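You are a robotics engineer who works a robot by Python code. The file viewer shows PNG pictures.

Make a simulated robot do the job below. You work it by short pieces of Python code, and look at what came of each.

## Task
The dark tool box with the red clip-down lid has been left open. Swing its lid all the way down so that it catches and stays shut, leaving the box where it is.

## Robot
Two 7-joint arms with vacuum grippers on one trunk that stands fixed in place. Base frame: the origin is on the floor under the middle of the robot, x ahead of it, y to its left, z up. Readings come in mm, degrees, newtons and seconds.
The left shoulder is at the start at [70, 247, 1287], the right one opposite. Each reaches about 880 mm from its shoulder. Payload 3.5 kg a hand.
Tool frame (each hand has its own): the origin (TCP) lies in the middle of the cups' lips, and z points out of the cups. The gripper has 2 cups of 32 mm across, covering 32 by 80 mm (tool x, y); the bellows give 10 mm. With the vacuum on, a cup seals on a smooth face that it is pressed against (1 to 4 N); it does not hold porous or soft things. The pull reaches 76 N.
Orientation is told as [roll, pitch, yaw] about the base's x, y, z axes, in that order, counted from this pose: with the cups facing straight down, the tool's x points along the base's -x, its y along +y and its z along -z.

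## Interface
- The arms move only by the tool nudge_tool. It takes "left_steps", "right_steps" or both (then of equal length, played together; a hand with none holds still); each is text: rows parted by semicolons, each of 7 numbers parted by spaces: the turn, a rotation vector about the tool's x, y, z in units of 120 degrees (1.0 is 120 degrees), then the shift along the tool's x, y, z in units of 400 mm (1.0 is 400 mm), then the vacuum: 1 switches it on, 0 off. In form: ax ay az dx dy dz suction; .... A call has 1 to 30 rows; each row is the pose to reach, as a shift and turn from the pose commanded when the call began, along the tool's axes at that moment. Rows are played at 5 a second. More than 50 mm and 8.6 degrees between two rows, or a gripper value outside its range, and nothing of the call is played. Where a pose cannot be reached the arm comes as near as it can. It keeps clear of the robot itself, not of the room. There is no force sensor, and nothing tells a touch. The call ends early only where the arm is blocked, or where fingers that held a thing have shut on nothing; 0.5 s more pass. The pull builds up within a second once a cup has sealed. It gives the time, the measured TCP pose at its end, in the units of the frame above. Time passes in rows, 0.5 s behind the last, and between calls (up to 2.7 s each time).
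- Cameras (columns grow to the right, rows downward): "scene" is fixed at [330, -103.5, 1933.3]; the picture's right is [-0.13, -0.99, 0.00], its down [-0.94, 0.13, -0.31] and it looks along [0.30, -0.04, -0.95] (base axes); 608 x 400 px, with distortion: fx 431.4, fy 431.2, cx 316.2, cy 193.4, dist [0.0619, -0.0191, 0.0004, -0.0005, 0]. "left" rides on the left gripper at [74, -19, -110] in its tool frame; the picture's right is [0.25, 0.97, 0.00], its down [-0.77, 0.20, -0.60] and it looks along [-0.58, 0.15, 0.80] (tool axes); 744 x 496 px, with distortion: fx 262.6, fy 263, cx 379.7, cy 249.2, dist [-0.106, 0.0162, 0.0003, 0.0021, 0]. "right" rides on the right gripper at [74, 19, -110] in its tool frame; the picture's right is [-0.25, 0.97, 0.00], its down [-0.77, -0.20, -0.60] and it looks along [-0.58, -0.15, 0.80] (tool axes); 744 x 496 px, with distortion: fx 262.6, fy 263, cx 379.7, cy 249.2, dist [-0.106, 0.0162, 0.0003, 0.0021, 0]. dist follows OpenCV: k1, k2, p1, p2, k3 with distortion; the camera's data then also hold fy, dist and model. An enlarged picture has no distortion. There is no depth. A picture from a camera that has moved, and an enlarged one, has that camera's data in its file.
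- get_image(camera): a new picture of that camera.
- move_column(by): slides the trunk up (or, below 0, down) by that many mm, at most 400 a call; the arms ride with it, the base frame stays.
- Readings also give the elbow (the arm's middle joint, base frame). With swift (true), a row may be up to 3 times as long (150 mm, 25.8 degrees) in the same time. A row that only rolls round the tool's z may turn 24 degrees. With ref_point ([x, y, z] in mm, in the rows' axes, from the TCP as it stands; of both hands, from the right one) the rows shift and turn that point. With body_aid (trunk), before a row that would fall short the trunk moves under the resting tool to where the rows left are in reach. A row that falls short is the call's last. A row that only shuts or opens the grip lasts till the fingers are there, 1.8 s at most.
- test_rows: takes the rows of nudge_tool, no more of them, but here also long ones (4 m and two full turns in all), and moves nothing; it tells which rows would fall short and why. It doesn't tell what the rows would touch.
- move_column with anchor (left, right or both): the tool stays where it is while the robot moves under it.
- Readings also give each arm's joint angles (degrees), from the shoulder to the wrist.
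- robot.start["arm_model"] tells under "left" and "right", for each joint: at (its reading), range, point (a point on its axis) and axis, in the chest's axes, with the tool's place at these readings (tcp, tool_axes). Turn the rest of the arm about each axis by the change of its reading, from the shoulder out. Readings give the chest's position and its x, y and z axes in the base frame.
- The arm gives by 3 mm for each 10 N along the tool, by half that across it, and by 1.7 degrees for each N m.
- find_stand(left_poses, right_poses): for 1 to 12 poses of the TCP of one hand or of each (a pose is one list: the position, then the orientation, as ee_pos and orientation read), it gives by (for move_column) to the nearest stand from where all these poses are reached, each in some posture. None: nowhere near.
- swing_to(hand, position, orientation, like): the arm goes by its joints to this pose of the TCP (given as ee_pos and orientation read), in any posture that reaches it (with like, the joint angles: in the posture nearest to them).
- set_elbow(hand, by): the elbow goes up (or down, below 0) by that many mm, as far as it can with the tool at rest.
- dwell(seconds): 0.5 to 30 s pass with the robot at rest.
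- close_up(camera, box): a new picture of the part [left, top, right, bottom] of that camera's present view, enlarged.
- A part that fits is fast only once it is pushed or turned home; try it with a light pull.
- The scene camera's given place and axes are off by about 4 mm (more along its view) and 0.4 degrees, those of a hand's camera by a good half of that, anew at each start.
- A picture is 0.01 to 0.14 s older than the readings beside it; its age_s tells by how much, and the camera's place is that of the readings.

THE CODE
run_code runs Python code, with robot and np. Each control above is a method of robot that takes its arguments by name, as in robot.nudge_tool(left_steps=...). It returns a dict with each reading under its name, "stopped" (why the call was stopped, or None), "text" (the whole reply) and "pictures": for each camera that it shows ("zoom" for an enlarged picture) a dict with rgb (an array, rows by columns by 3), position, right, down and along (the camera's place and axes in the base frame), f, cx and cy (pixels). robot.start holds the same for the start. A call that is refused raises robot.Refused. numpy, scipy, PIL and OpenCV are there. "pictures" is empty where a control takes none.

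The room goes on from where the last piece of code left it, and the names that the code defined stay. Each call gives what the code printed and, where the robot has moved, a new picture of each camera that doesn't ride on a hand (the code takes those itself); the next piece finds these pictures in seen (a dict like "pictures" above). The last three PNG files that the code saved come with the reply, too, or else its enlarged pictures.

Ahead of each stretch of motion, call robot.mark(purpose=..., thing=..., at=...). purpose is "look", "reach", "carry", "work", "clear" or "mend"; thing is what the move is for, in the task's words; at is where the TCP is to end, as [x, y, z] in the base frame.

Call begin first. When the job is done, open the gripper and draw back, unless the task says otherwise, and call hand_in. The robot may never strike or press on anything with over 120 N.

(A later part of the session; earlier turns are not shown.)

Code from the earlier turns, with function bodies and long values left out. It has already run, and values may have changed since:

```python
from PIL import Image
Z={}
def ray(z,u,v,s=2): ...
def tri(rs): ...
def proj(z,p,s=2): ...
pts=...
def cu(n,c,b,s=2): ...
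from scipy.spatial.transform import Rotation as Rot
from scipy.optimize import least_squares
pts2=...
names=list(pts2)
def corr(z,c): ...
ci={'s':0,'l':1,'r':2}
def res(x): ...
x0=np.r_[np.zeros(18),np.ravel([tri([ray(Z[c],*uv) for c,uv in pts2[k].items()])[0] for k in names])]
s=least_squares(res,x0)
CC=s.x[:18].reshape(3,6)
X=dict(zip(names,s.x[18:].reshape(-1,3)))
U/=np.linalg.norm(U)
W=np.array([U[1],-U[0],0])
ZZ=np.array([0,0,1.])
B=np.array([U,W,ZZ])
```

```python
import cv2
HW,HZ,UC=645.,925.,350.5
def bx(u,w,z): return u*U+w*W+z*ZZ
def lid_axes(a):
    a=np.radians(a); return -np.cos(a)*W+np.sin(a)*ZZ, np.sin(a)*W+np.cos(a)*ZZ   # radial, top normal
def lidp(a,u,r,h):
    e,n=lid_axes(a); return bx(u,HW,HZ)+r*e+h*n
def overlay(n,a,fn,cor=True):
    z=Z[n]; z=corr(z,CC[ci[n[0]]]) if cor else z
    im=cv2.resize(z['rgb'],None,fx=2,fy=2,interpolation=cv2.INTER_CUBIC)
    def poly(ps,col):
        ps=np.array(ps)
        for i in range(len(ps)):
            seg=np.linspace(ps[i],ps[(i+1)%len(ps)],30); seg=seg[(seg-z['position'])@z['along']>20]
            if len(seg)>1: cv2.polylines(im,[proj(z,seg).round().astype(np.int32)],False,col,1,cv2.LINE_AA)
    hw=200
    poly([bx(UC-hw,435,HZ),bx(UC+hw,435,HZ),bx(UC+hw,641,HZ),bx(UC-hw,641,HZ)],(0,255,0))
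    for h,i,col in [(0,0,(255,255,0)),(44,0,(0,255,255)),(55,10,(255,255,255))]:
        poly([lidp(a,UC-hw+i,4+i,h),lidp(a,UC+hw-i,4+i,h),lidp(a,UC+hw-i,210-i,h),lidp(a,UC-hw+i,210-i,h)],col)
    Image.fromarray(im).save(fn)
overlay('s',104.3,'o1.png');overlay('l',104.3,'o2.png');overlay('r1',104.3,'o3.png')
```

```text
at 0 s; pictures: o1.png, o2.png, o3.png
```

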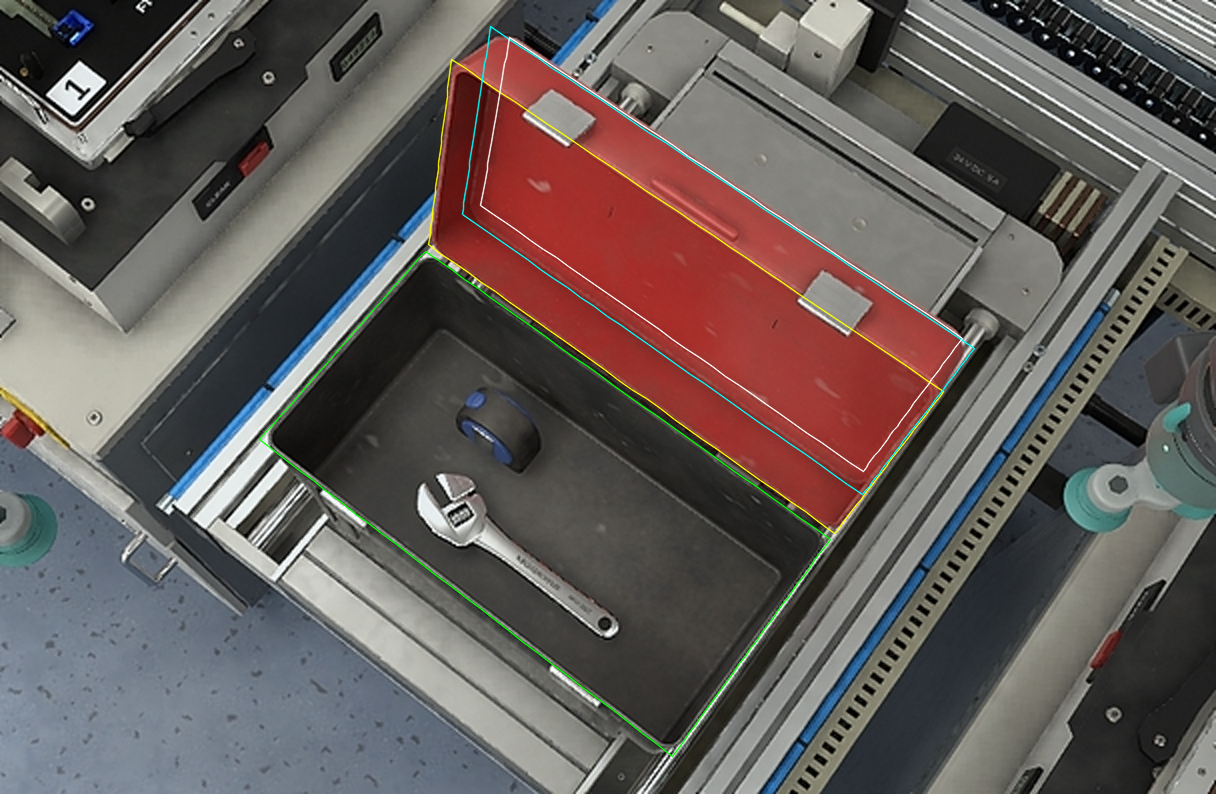

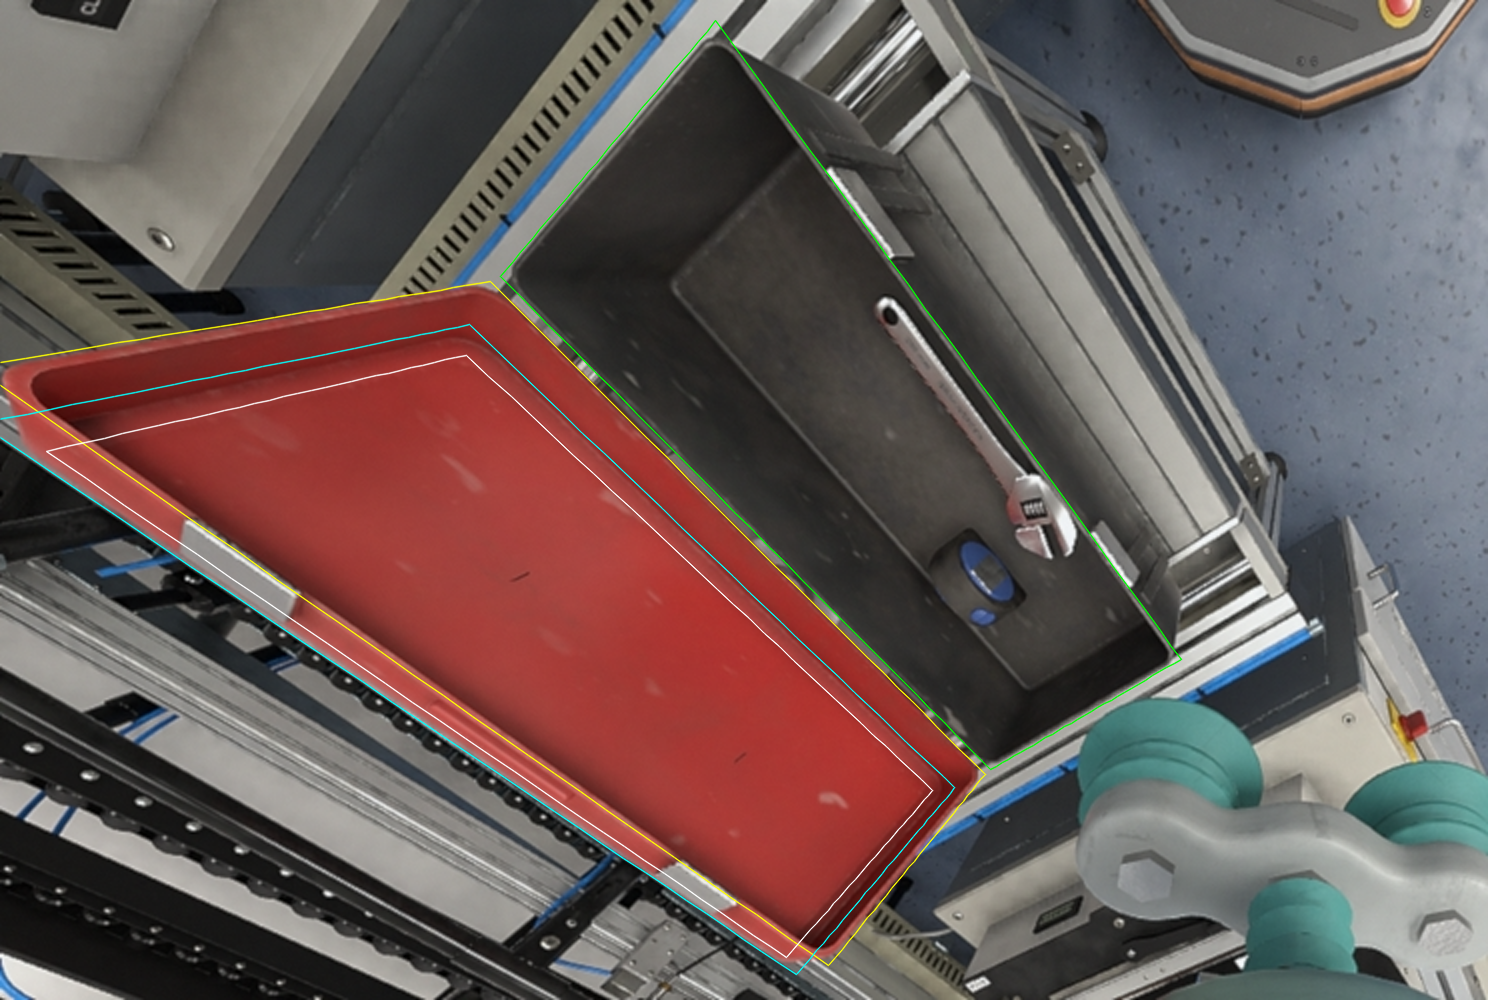

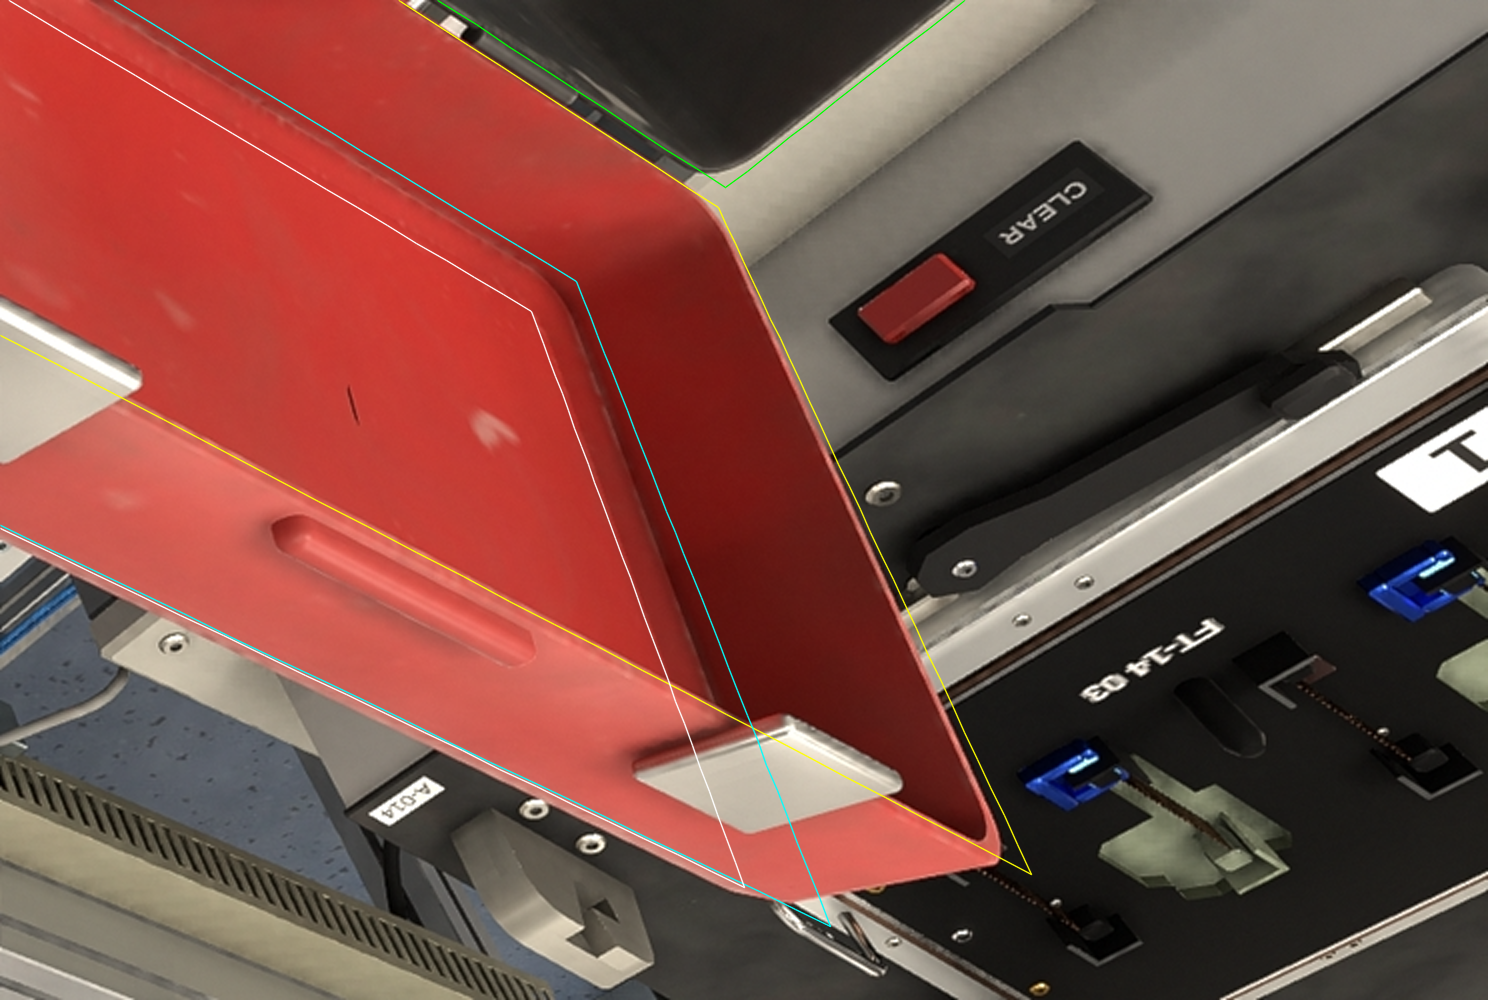

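```python
R0=np.diag([-1.,1,-1])
def R_of(o): return Rot.from_euler('xyz',o,degrees=True).as_matrix()@R0
def o_of(R): return Rot.from_matrix(R@R0.T).as_euler('xyz',degrees=True)
def mkR(z,y):
    z=z/np.linalg.norm(z); y=y-z*(y@z); y/=np.linalg.norm(y); return np.array([np.cross(y,z),y,z]).T
cmd={'right':(np.array(robot.start['right_ee_pos']),R_of(robot.start['right_orientation'])),'left':(np.array(robot.start['left_ee_pos']),R_of(robot.start['left_orientation']))}
def rows(poses,hand='right',vac=0):
    p0,Rr=cmd[hand]; out=[]
    vs=vac if hasattr(vac,'__len__') else [vac]*len(poses)
    for (p,R),v in zip(poses,vs):
        rv=np.degrees(Rot.from_matrix(Rr.T@R).as_rotvec())/120; d=Rr.T@(p-p0)/400
        out.append(' '.join('%.5f'%x for x in [*rv,*d])+' %d'%v)
    return '; '.join(out)
AM=robot.start['arm_model']
def fk(q,hand='right',chest=np.array([0.7,-0.7,1286.6]),full=False):
    m=AM[hand]; R=np.eye(3); t=np.zeros(3); js=[]
    for i in range(7):
        a=np.array(m['axis'][i]);a/=np.linalg.norm(a);p=np.array(m['point'][i]); js.append(R@p+t+chest)
        Ri=Rot.from_rotvec(a*np.radians(q[i]-m['at'][i])).as_matrix()
        t=t+R@(p-Ri@p); R=R@Ri
    out=(R@np.array(m['tcp'])+t+chest, R@np.array(m['tool_axes']).T)
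    return (*out,js) if full else out
def ik(p,R,q0,hand='right',dz=0):
    rg=np.array(AM[hand]['range']); ch=np.array([0.7,-0.7,1286.6+dz]); q0=np.clip(q0,rg[:,0]+2.1,rg[:,1]-2.1)
    def f(q):
        pp,RR=fk(q,hand,ch); return np.r_[pp-p,np.degrees(Rot.from_matrix(RR@R.T).as_rotvec())*3,(q-q0)*0.03]
    s=least_squares(f,q0,bounds=(rg[:,0]+2,rg[:,1]-2)); return s.x,np.linalg.norm(s.fun[:6])
q_s=np.array(AM['right']['at'])
for name,fn in [('front',lambda a:(lidp(a,262,209,22),mkR(-lid_axes(a)[0],U))),('front2',lambda a:(lidp(a,170,209,22),mkR(-lid_axes(a)[0],U))),('side',lambda a:(lidp(a,151,150,22),mkR(U,lid_axes(a)[0])))]:
    q=q_s; ps=[]
    for a in [104.3,90,75,60,45,30,15,0]:
        p,R=fn(a); ps.append((p,R)); q,e=ik(p,R,q); print(name,a,p.round(),q.round(),round(e,1),fk(q,full=True)[2][3].round())
    print(robot.test_rows(right_steps=rows(ps))['text'])
```

```text
front 104.3 [ 692. -325. 1122.] [113.  12.   4.  44.  -1. -80.  37.] 0.1 [ 404. -319. 1396.]
front 90 [ 656. -289. 1134.] [130.   4.  -0.  74.   4. -55.  38.] 0.0 [ 365. -273. 1490.]
front 75 [ 617. -250. 1133.] [139.  -6.   2.  95.  10. -34.  44.] 0.0 [ 329. -212. 1533.]
front 60 [ 580. -212. 1117.] [143. -17.   7. 108.  18. -17.  55.] 0.0 [ 302. -137. 1538.]
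front 45 [ 547. -179. 1088.] [137. -21.  23. 114.  44.  -3.  66.] 0.0 [ 316. -108. 1508.]
front 30 [ 521. -152. 1049.] [117. -21.  37. 111.  82.   7.  78.] 1.2 [ 372. -102. 1414.]
front 15 [ 502. -134. 1000.] [111. -21.  35. 109.  82.  13.  80.] 56.4 [ 385. -103. 1379.]
front 0 [ 493. -125.  947.] [102. -21.  31. 103.  82.  20.  80.] 105.7 [ 397. -105. 1326.]
right hand would fall short: row 7, 8 (row 7: the arm would meet the robot's body; short by 55.0 mm and 15.0 degrees; no clear posture reaches the last pose from here; it does with the tool turned by [15.0, 15.0, 21.0] degrees about the base axes; with body_aid the robot looks for a place from which the rows are in reach)
front2 104.3 [ 627. -390. 1122.] [125.  17.  -7.  65.  -9. -70.  36.] 0.0 [ 368. -353. 1456.]
front2 90 [ 591. -353. 1134.] [138.   6. -11.  90.  -4. -47.  36.] 0.0 [ 332. -293. 1528.]
front2 75 [ 552. -315. 1133.] [146.  -4.  -8. 110.   2. -25.  41.] 0.0 [ 298. -225. 1563.]
front2 60 [ 515. -277. 1117.] [148. -17.  -1. 124.   9.  -6.  53.] 0.0 [ 277. -144. 1561.]
front2 45 [ 482. -244. 1088.] [142. -21.  17. 132.  38.   8.  73.] 0.0 [ 296. -111. 1530.]
front2 30 [ 455. -217. 1049.] [119. -21.  34. 130.  82.  11.  96.] 0.0 [ 370. -103. 1422.]
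front2 15 [ 437. -199. 1000.] [112. -21.  32. 125.  82.  12.  96.] 56.1 [ 385. -104. 1384.]
front2 0 [ 428. -190.  947.] [102. -21.  27. 117.  82.  15.  95.] 106.5 [ 397. -106. 1331.]
right hand would fall short: row 7, 8 (row 7: the arm would meet the robot's body; short by 54.0 mm and 15.0 degrees; no clear posture reaches the last pose from here; with body_aid the robot looks for a place from which the rows are in reach)
side 104.3 [ 603. -393. 1065.] [ 98.  54.  11.  80. -75. -12.  29.] 0.1 [ 285. -534. 1288.]
side 90 [ 577. -367. 1075.] [105.  54.   4.  91. -75.  -9.   8.] 0.0 [ 284. -534. 1313.]
side 75 [ 549. -339. 1076.] [108.  52.  -1. 100. -77.  -6. -14.] 0.0 [ 287. -531. 1324.]
side 60 [ 522. -312. 1066.] [106.  51.  -3. 107. -79.  -4. -37.] 0.0 [ 294. -526. 1320.]
side 45 [ 498. -287. 1047.] [101.  50.  -1. 112. -82.  -2. -59.] 0.0 [ 303. -520. 1301.]
side 30 [ 478. -267. 1019.] [ 93.  50.   4. 113. -82.  -2. -81.] 0.0 [ 303. -520. 1269.]
side 15 [ 464. -253.  985.] [ 84.  50.  11. 110. -82.  -2. -99.] 0.0 [ 300. -517. 1231.]
side 0 [ 456. -245.  947.] [  74.   49.   18.  105.  -82.   -3. -115.] 0.0 [ 295. -511. 1192.]
every row is in reach
at 0 s; pictures: scene
```

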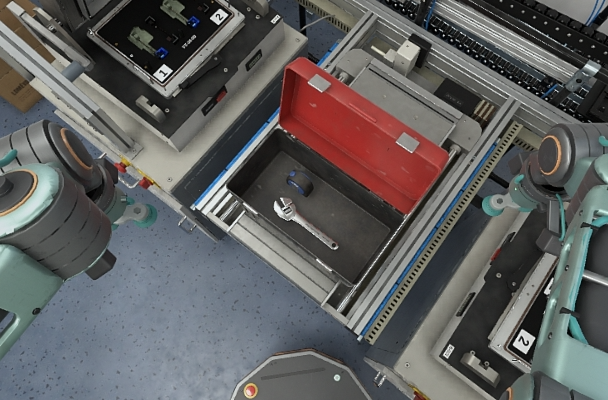

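```python
cu('s7','scene',[350,220,608,400]); cu('r2','right',[0,0,400,260]); cu('l3','left',[0,0,200,110])
```

```text
at 0 s; pictures: z_s7.png, z_r2.png, z_l3.png
```

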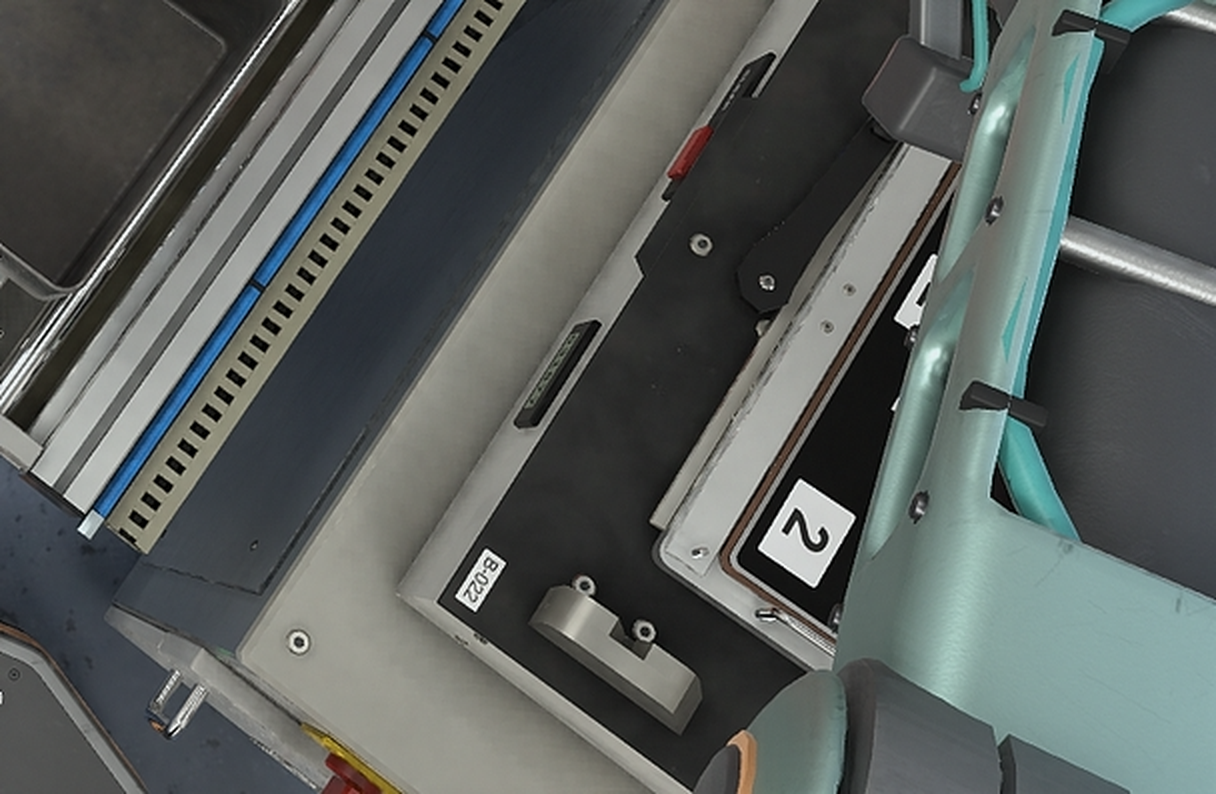

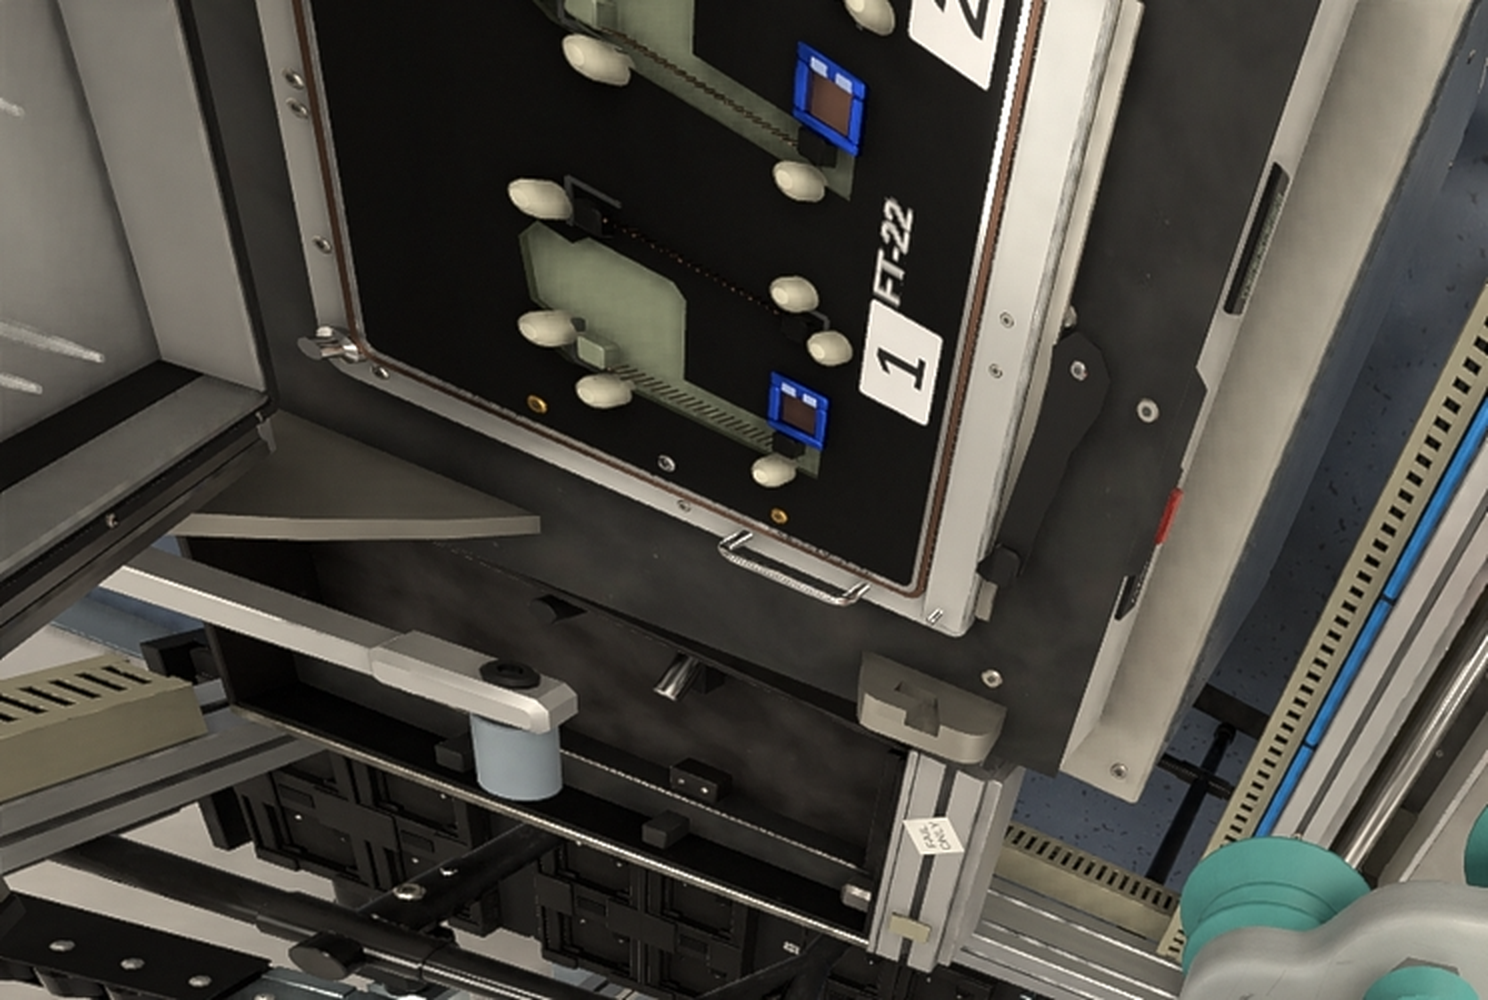

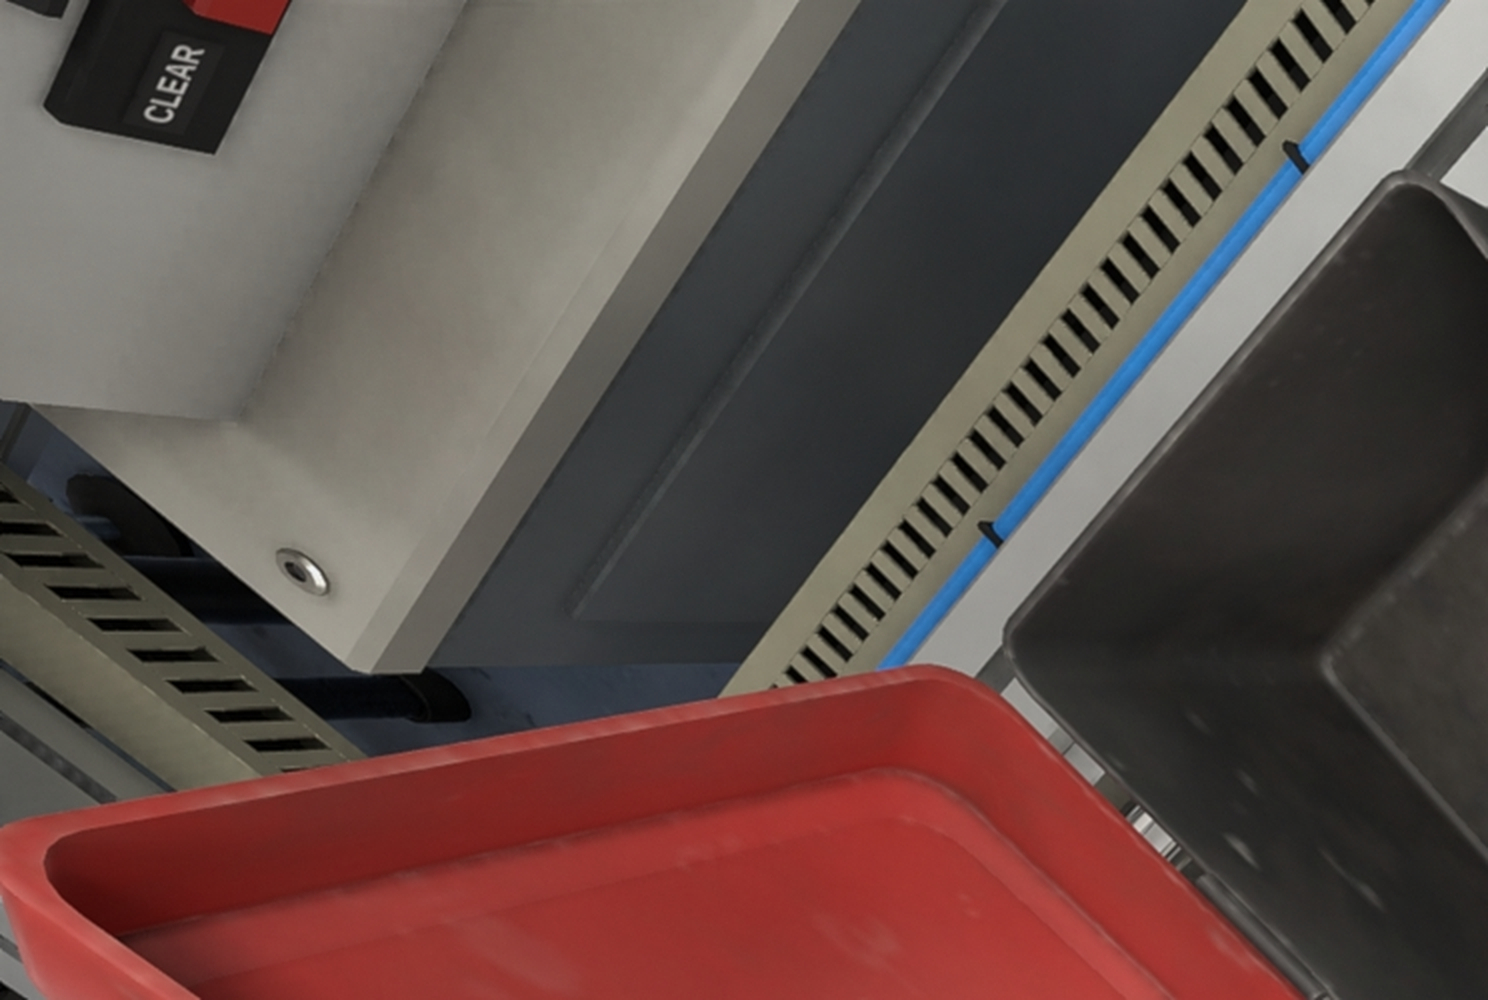

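```python
def T(**v):
    p,e=tri([ray(corr(Z[c],CC[ci[c[0]]]),*uv) for c,uv in v.items()]); return p.round(),(B@p).round(),e
print(T(s7=(701,243),r2=(1147,410)));print(T(s7=(767,282),r2=(1078,370)));print(T(s7=(827,327),r2=(1006,320)));print(T(s4=(1100,322),r2=(408,890)))
def onz(n,u,v,zz):
    o,d=ray(corr(Z[n],CC[ci[n[0]]]),u,v); p=o+d*(zz-o[2])/d[2]; return (B@p).round()
print(onz('s7',660,555,905),onz('s7',565,615,905),onz('s7',765,613,935))
for u in [230,270,310,350]:
  for tu,tw in [(0,0),(15,0),(25,0),(15,-10),(25,-15)]:
    zt=-ZZ+np.tan(np.radians(tu))*U+np.tan(np.radians(tw))*W
    p=bx(u,775,1085); q,e=ik(p,mkR(zt,U),q_s); print(u,tu,tw,p.round(),q.round(),round(e,1))
```

```text
(array([ 403., -551.,  878.]), array([-102.,  675.,  878.]), [0.7, 0.7])
(array([ 378., -573.,  894.]), array([-136.,  673.,  894.]), [0.1, 0.1])
(array([ 351., -596.,  899.]), array([-171.,  670.,  899.]), [0.0, 0.0])
(array([ 471., -380., 1478.]), array([  67.,  601., 1478.]), [92.5, 92.5])
[-157.  518.  905.] [-134.  465.  905.] [-202.  520.  935.]
230 0 0 [ 709. -388. 1085.] [113.  11.  -7.  49.  -5. -63.  37.] 0.1
230 15 0 [ 709. -388. 1085.] [118.  18.  -4.  60. -13. -50.  38.] 0.0
230 25 0 [ 709. -388. 1085.] [120.  23.  -3.  64. -19. -42.  37.] 0.0
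230 15 -10 [ 709. -388. 1085.] [112.  23.   6.  47.  -9. -65.  36.] 0.1
230 25 -15 [ 709. -388. 1085.] [110.  29.  14.  47. -11. -65.  36.] 0.1
270 0 0 [ 738. -360. 1085.] [107.   9.  -3.  36.  -2. -70.  37.] 0.1
270 15 0 [ 738. -360. 1085.] [114.  16.   0.  51. -10. -54.  39.] 0.1
270 25 0 [ 738. -360. 1085.] [116.  21.   2.  57. -17. -44.  39.] 0.0
270 15 -10 [ 738. -360. 1085.] [105.  19.  12.  35.  -4. -71.  35.] 0.1
270 25 -15 [ 738. -360. 1085.] [104.  25.  20.  37.  -7. -69.  35.] 0.1
310 0 0 [ 766. -331. 1085.] [ 94.   7.  -1.  11.   0. -82.  38.] 4.7
310 15 0 [ 766. -331. 1085.] [107.  13.   6.  39.  -6. -59.  39.] 0.1
310 25 0 [ 766. -331. 1085.] [111.  18.   7.  48. -13. -49.  40.] 0.1
310 15 -10 [ 766. -331. 1085.] [ 94.  13.  17.  11.   0. -82.  34.] 3.1
310 25 -15 [ 766. -331. 1085.] [ 94.  18.  27.  15.  -0. -79.  33.] 0.7
350 0 0 [ 794. -303. 1085.] [ 94.   4.  -0.  10.   0. -78.  41.] 21.8
350 15 0 [ 794. -303. 1085.] [ 95.   9.  11.  13.  -0. -72.  37.] 1.1
350 25 0 [ 794. -303. 1085.] [104.  15.  13.  35.  -8. -55.  39.] 0.1
350 15 -10 [ 794. -303. 1085.] [ 93.  10.  17.  10.   0. -77.  37.] 18.5
350 25 -15 [ 794. -303. 1085.] [ 92.  14.  28.  11.   0. -77.  35.] 14.6
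at 0 s; pictures: none, as the robot has not moved
```

```python
from scipy.spatial.transform import Slerp
Rw=mkR(-ZZ,U)
def bez(cp,n,ease=True):
    from math import comb
    cp=np.array(cp); k=len(cp)-1; t=np.linspace(0,1,400)
    c=sum(comb(k,i)*((1-t)**(k-i)*t**i)[:,None]*cp[i] for i in range(k+1))
    return resample(c,n)
def prof(n,ramp=2.5):
    i=np.arange(n)+.5; v=np.minimum(1,np.minimum(i,n-i)/ramp+.1); return np.cumsum(v)/v.sum()
def resample(c,n):
    L=np.r_[0,np.cumsum(np.linalg.norm(np.diff(c,axis=0),axis=1))]; s=prof(n)
    return np.array([np.interp(s*L[-1],L,c[:,j]) for j in range(3)]).T,s
p0,Rr=cmd['right']
hook=bx(272,782,1085)
ps,s=bez([p0,bx(170,760,1235),bx(255,790,1170),hook],11)
sl=Slerp([0,1],Rot.from_matrix([Rr,Rw]))
reach=[(p,sl(min(1,t*1.1)).as_matrix()) for p,t in zip(ps,s)]
# clearance of the cups to the lid's bounding box
def clear(p,R,a):
    e,n=lid_axes(a); best=1e9
    for sy in(-24,24):
        for th in np.linspace(0,6.28,16):
            for zz in (0,-30):
                q=p+R@np.array([16*np.cos(th),sy+16*np.sin(th),zz])-bx(UC,HW,HZ)
                l=np.array([q@U,q@e-108,q@n-23]); best=min(best,np.linalg.norm(np.maximum(abs(l)-[200,106,32],0)))
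    return best
for p,R in reach: print((B@p).round(),o_of(R).round(),round(clear(p,R,104.3)))
def sweep_pt(a):
    f=np.clip((85-a)/75,0,1); f=f*f*(3-2*f)
    return lidp(a,272+(UC-272)*f,178+12*f,55)+16*W
c=np.array([hook]+[sweep_pt(a) for a in np.linspace(101,9,200)])
sw,_=resample(c,22); sweep=[(p,Rw) for p in sw]
print((sw@B.T).round())
print(robot.test_rows(right_steps=rows(reach+sweep[1::2]+[(sweep_pt(-3),Rw)]))['text'])
```

```text
[  55.  641. 1286.] [ 0.  0. -2.] 174
[  74.  660. 1278.] [ 0.  0. -6.] 154
[ 101.  685. 1264.] [  0.   0. -11.] 130
[ 129.  709. 1248.] [  0.   0. -17.] 113
[ 158.  731. 1230.] [  0.   0. -22.] 97
[ 186.  750. 1210.] [  0.   0. -28.] 82
[ 214.  766. 1185.] [  0.   0. -33.] 63
[ 239.  777. 1157.] [  0.   0. -39.] 39
[ 259.  783. 1123.] [  0.   0. -44.] 16
[ 269.  783. 1097.] [  0.   0. -45.] 18
[ 272.  782. 1085.] [  0.   0. -45.] 15
[[ 272.  777. 1086.]
 [ 272.  764. 1087.]
 [ 272.  747. 1090.]
 [ 272.  731. 1098.]
 [ 272.  714. 1104.]
 [ 272.  696. 1108.]
 [ 274.  679. 1111.]
 [ 277.  661. 1112.]
 [ 282.  644. 1112.]
 [ 289.  627. 1111.]
 [ 295.  611. 1108.]
 [ 303.  595. 1104.]
 [ 310.  580. 1099.]
 [ 317.  565. 1092.]
 [ 325.  550. 1084.]
 [ 332.  537. 1075.]
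 [ 338.  524. 1065.]
 [ 343.  511. 1053.]
 [ 347.  500. 1039.]
 [ 350.  490. 1025.]
 [ 350.  484. 1014.]
 [ 351.  482. 1009.]]
every row is in reach
at 0 s; pictures: scene
```

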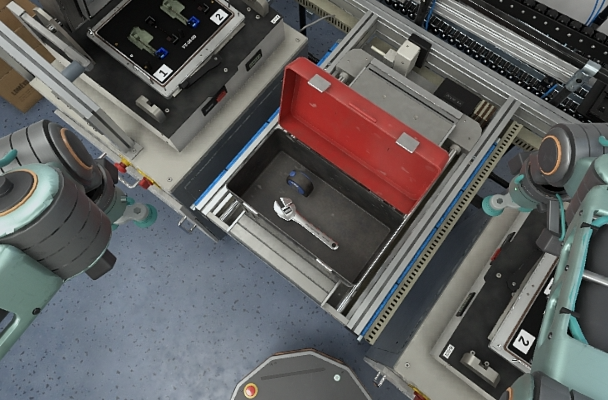

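```python
def go(poses,vac=0):
    r=robot.nudge_tool(right_steps=rows(poses,vac=vac))
    print(r['text'])
    if r['stopped'] is None: cmd['right']=poses[-1]
    else: cmd['right']=(np.array(r['right_ee_pos']),R_of(r['right_orientation']))
    print('uwz',(B@np.array(r['right_ee_pos'])).round(1),'aim',(B@poses[-1][0]).round(1)); return r
robot.mark(purpose='reach',thing='red lid of the tool box',at=[float(x) for x in hook.round(1)])
r=go(reach)
Image.fromarray(robot.get_image(camera='right')['pictures']['right']['rgb']).resize((1488,992),Image.LANCZOS).save('r.png')
cu('l4','left',[0,0,400,300])
```

```text
t: 2.7
left_ee_pos: [512.4, 130.6, 1358.8]
left_orientation: [0.0, 0.0, 0.0]
left_joint angles: [154.8, 5.8, 40.3, 85.6, 60.5, -66.6, -22.2]
left_elbow: [243.4, 264.6, 1598.9]
right_ee_pos: [742.9, -364.5, 1083.9]
right_orientation: [0.2, 0.0, -45.2]
right_joint angles: [103.5, 9.9, -3.2, 29.8, -3.5, -73.4, 38.2]
right_elbow: [417.8, -311.9, 1338.0]
right joints allow a turn about the tool's z of: [160.0, -230.0]
trunk travel left (down, up): [-783.0, 57.0]
chest position: [0.8, -0.8, 1286.6]
chest axes: [[1.0, -0.0001, -0.0003], [0.0001, 1.0, 0.0002], [0.0003, -0.0002, 1.0]]
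uwz [ 270.3  782.1 1083.9] aim [ 272.  782. 1085.]
at 3 s; pictures: scene, r.png, z_l4.png
```

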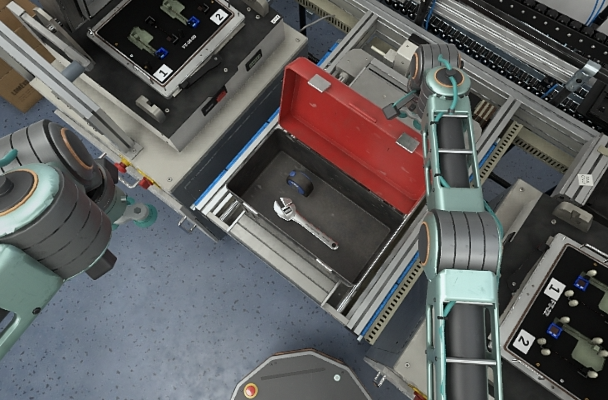

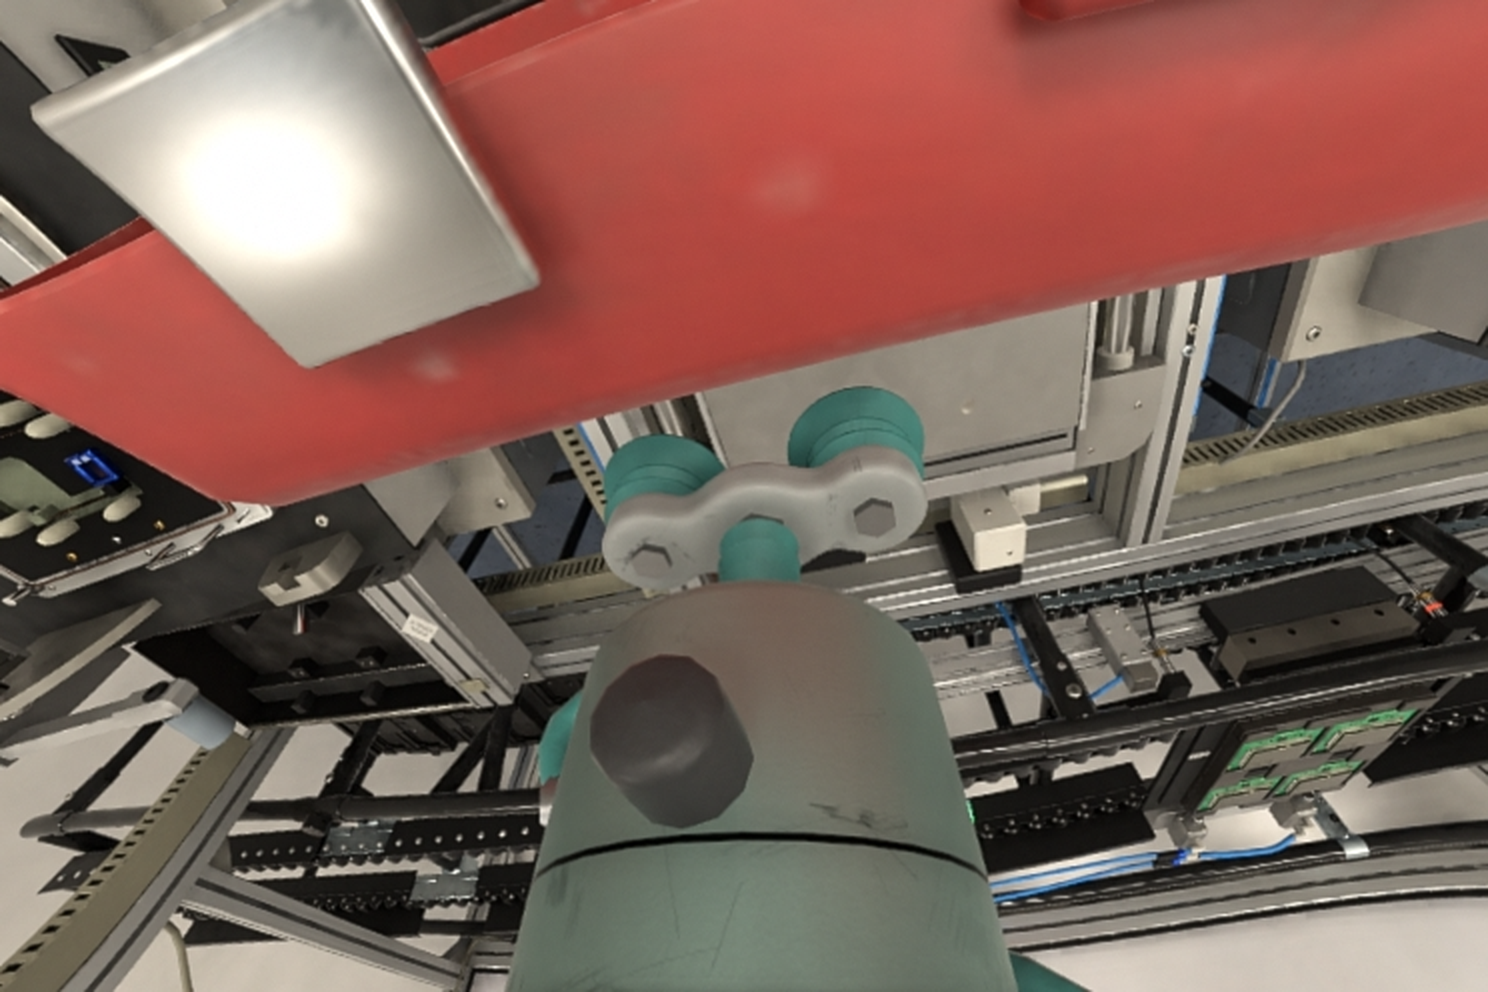

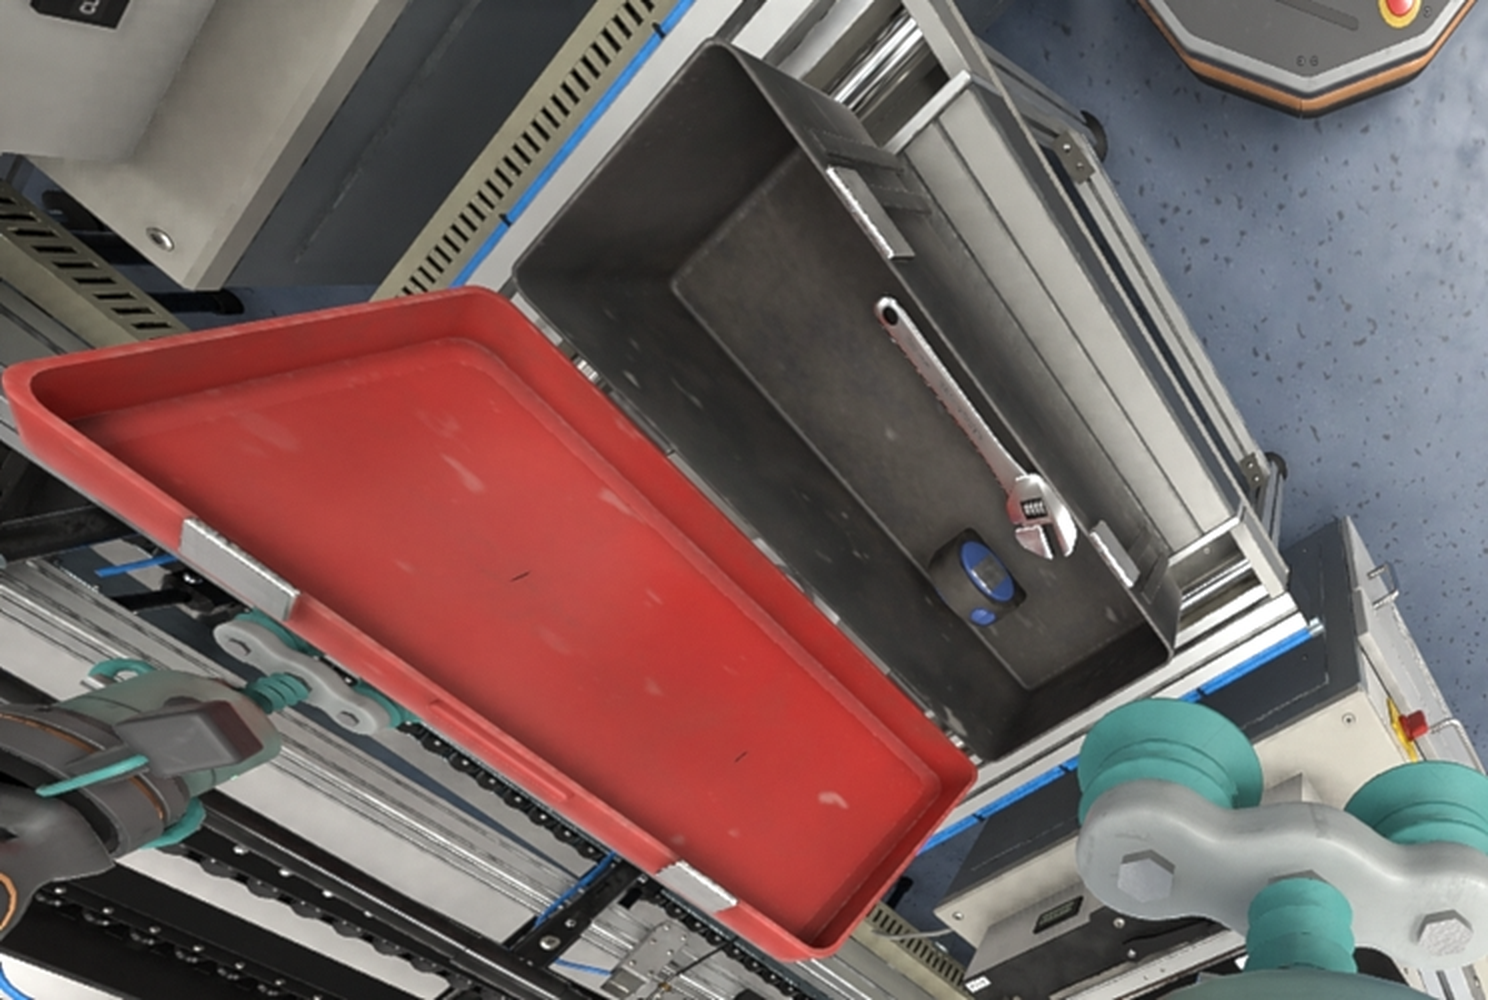

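```python
robot.mark(purpose='work',thing='red lid of the tool box',at=[float(x) for x in sweep[-1][0].round(1)])
r=go(sweep)
pr1=robot.get_image(camera='right')['pictures']['right']
Image.fromarray(pr1['rgb']).resize((1488,992),Image.LANCZOS).save('r.png')
cu('l5','left',[0,0,400,300]); cu('s8','scene',[205,45,465,300])
```

```text
t: 7.5
left_ee_pos: [512.4, 130.8, 1358.8]
left_orientation: [0.0, 0.0, 0.0]
left_joint angles: [154.9, 5.7, 40.2, 85.5, 60.5, -66.8, -22.3]
left_elbow: [244.0, 261.0, 1599.8]
right_ee_pos: [588.9, -96.1, 1008.9]
right_orientation: [0.2, 0.0, -45.2]
right_joint angles: [123.1, -12.5, 10.5, 86.4, 2.4, -35.7, 60.0]
right_elbow: [378.7, -164.6, 1453.0]
right joints allow a turn about the tool's z of: [150.0, -50.0]
trunk travel left (down, up): [-783.0, 57.0]
chest position: [0.8, -1.0, 1286.1]
chest axes: [[1.0, 0.0, -0.0002], [0.0, 1.0, 0.0], [0.0002, 0.0, 1.0]]
uwz [ 350.1  483.2 1008.9] aim [ 350.5  481.9 1009. ]
at 8 s; pictures: scene, r.png, z_l5.png, z_s8.png
```

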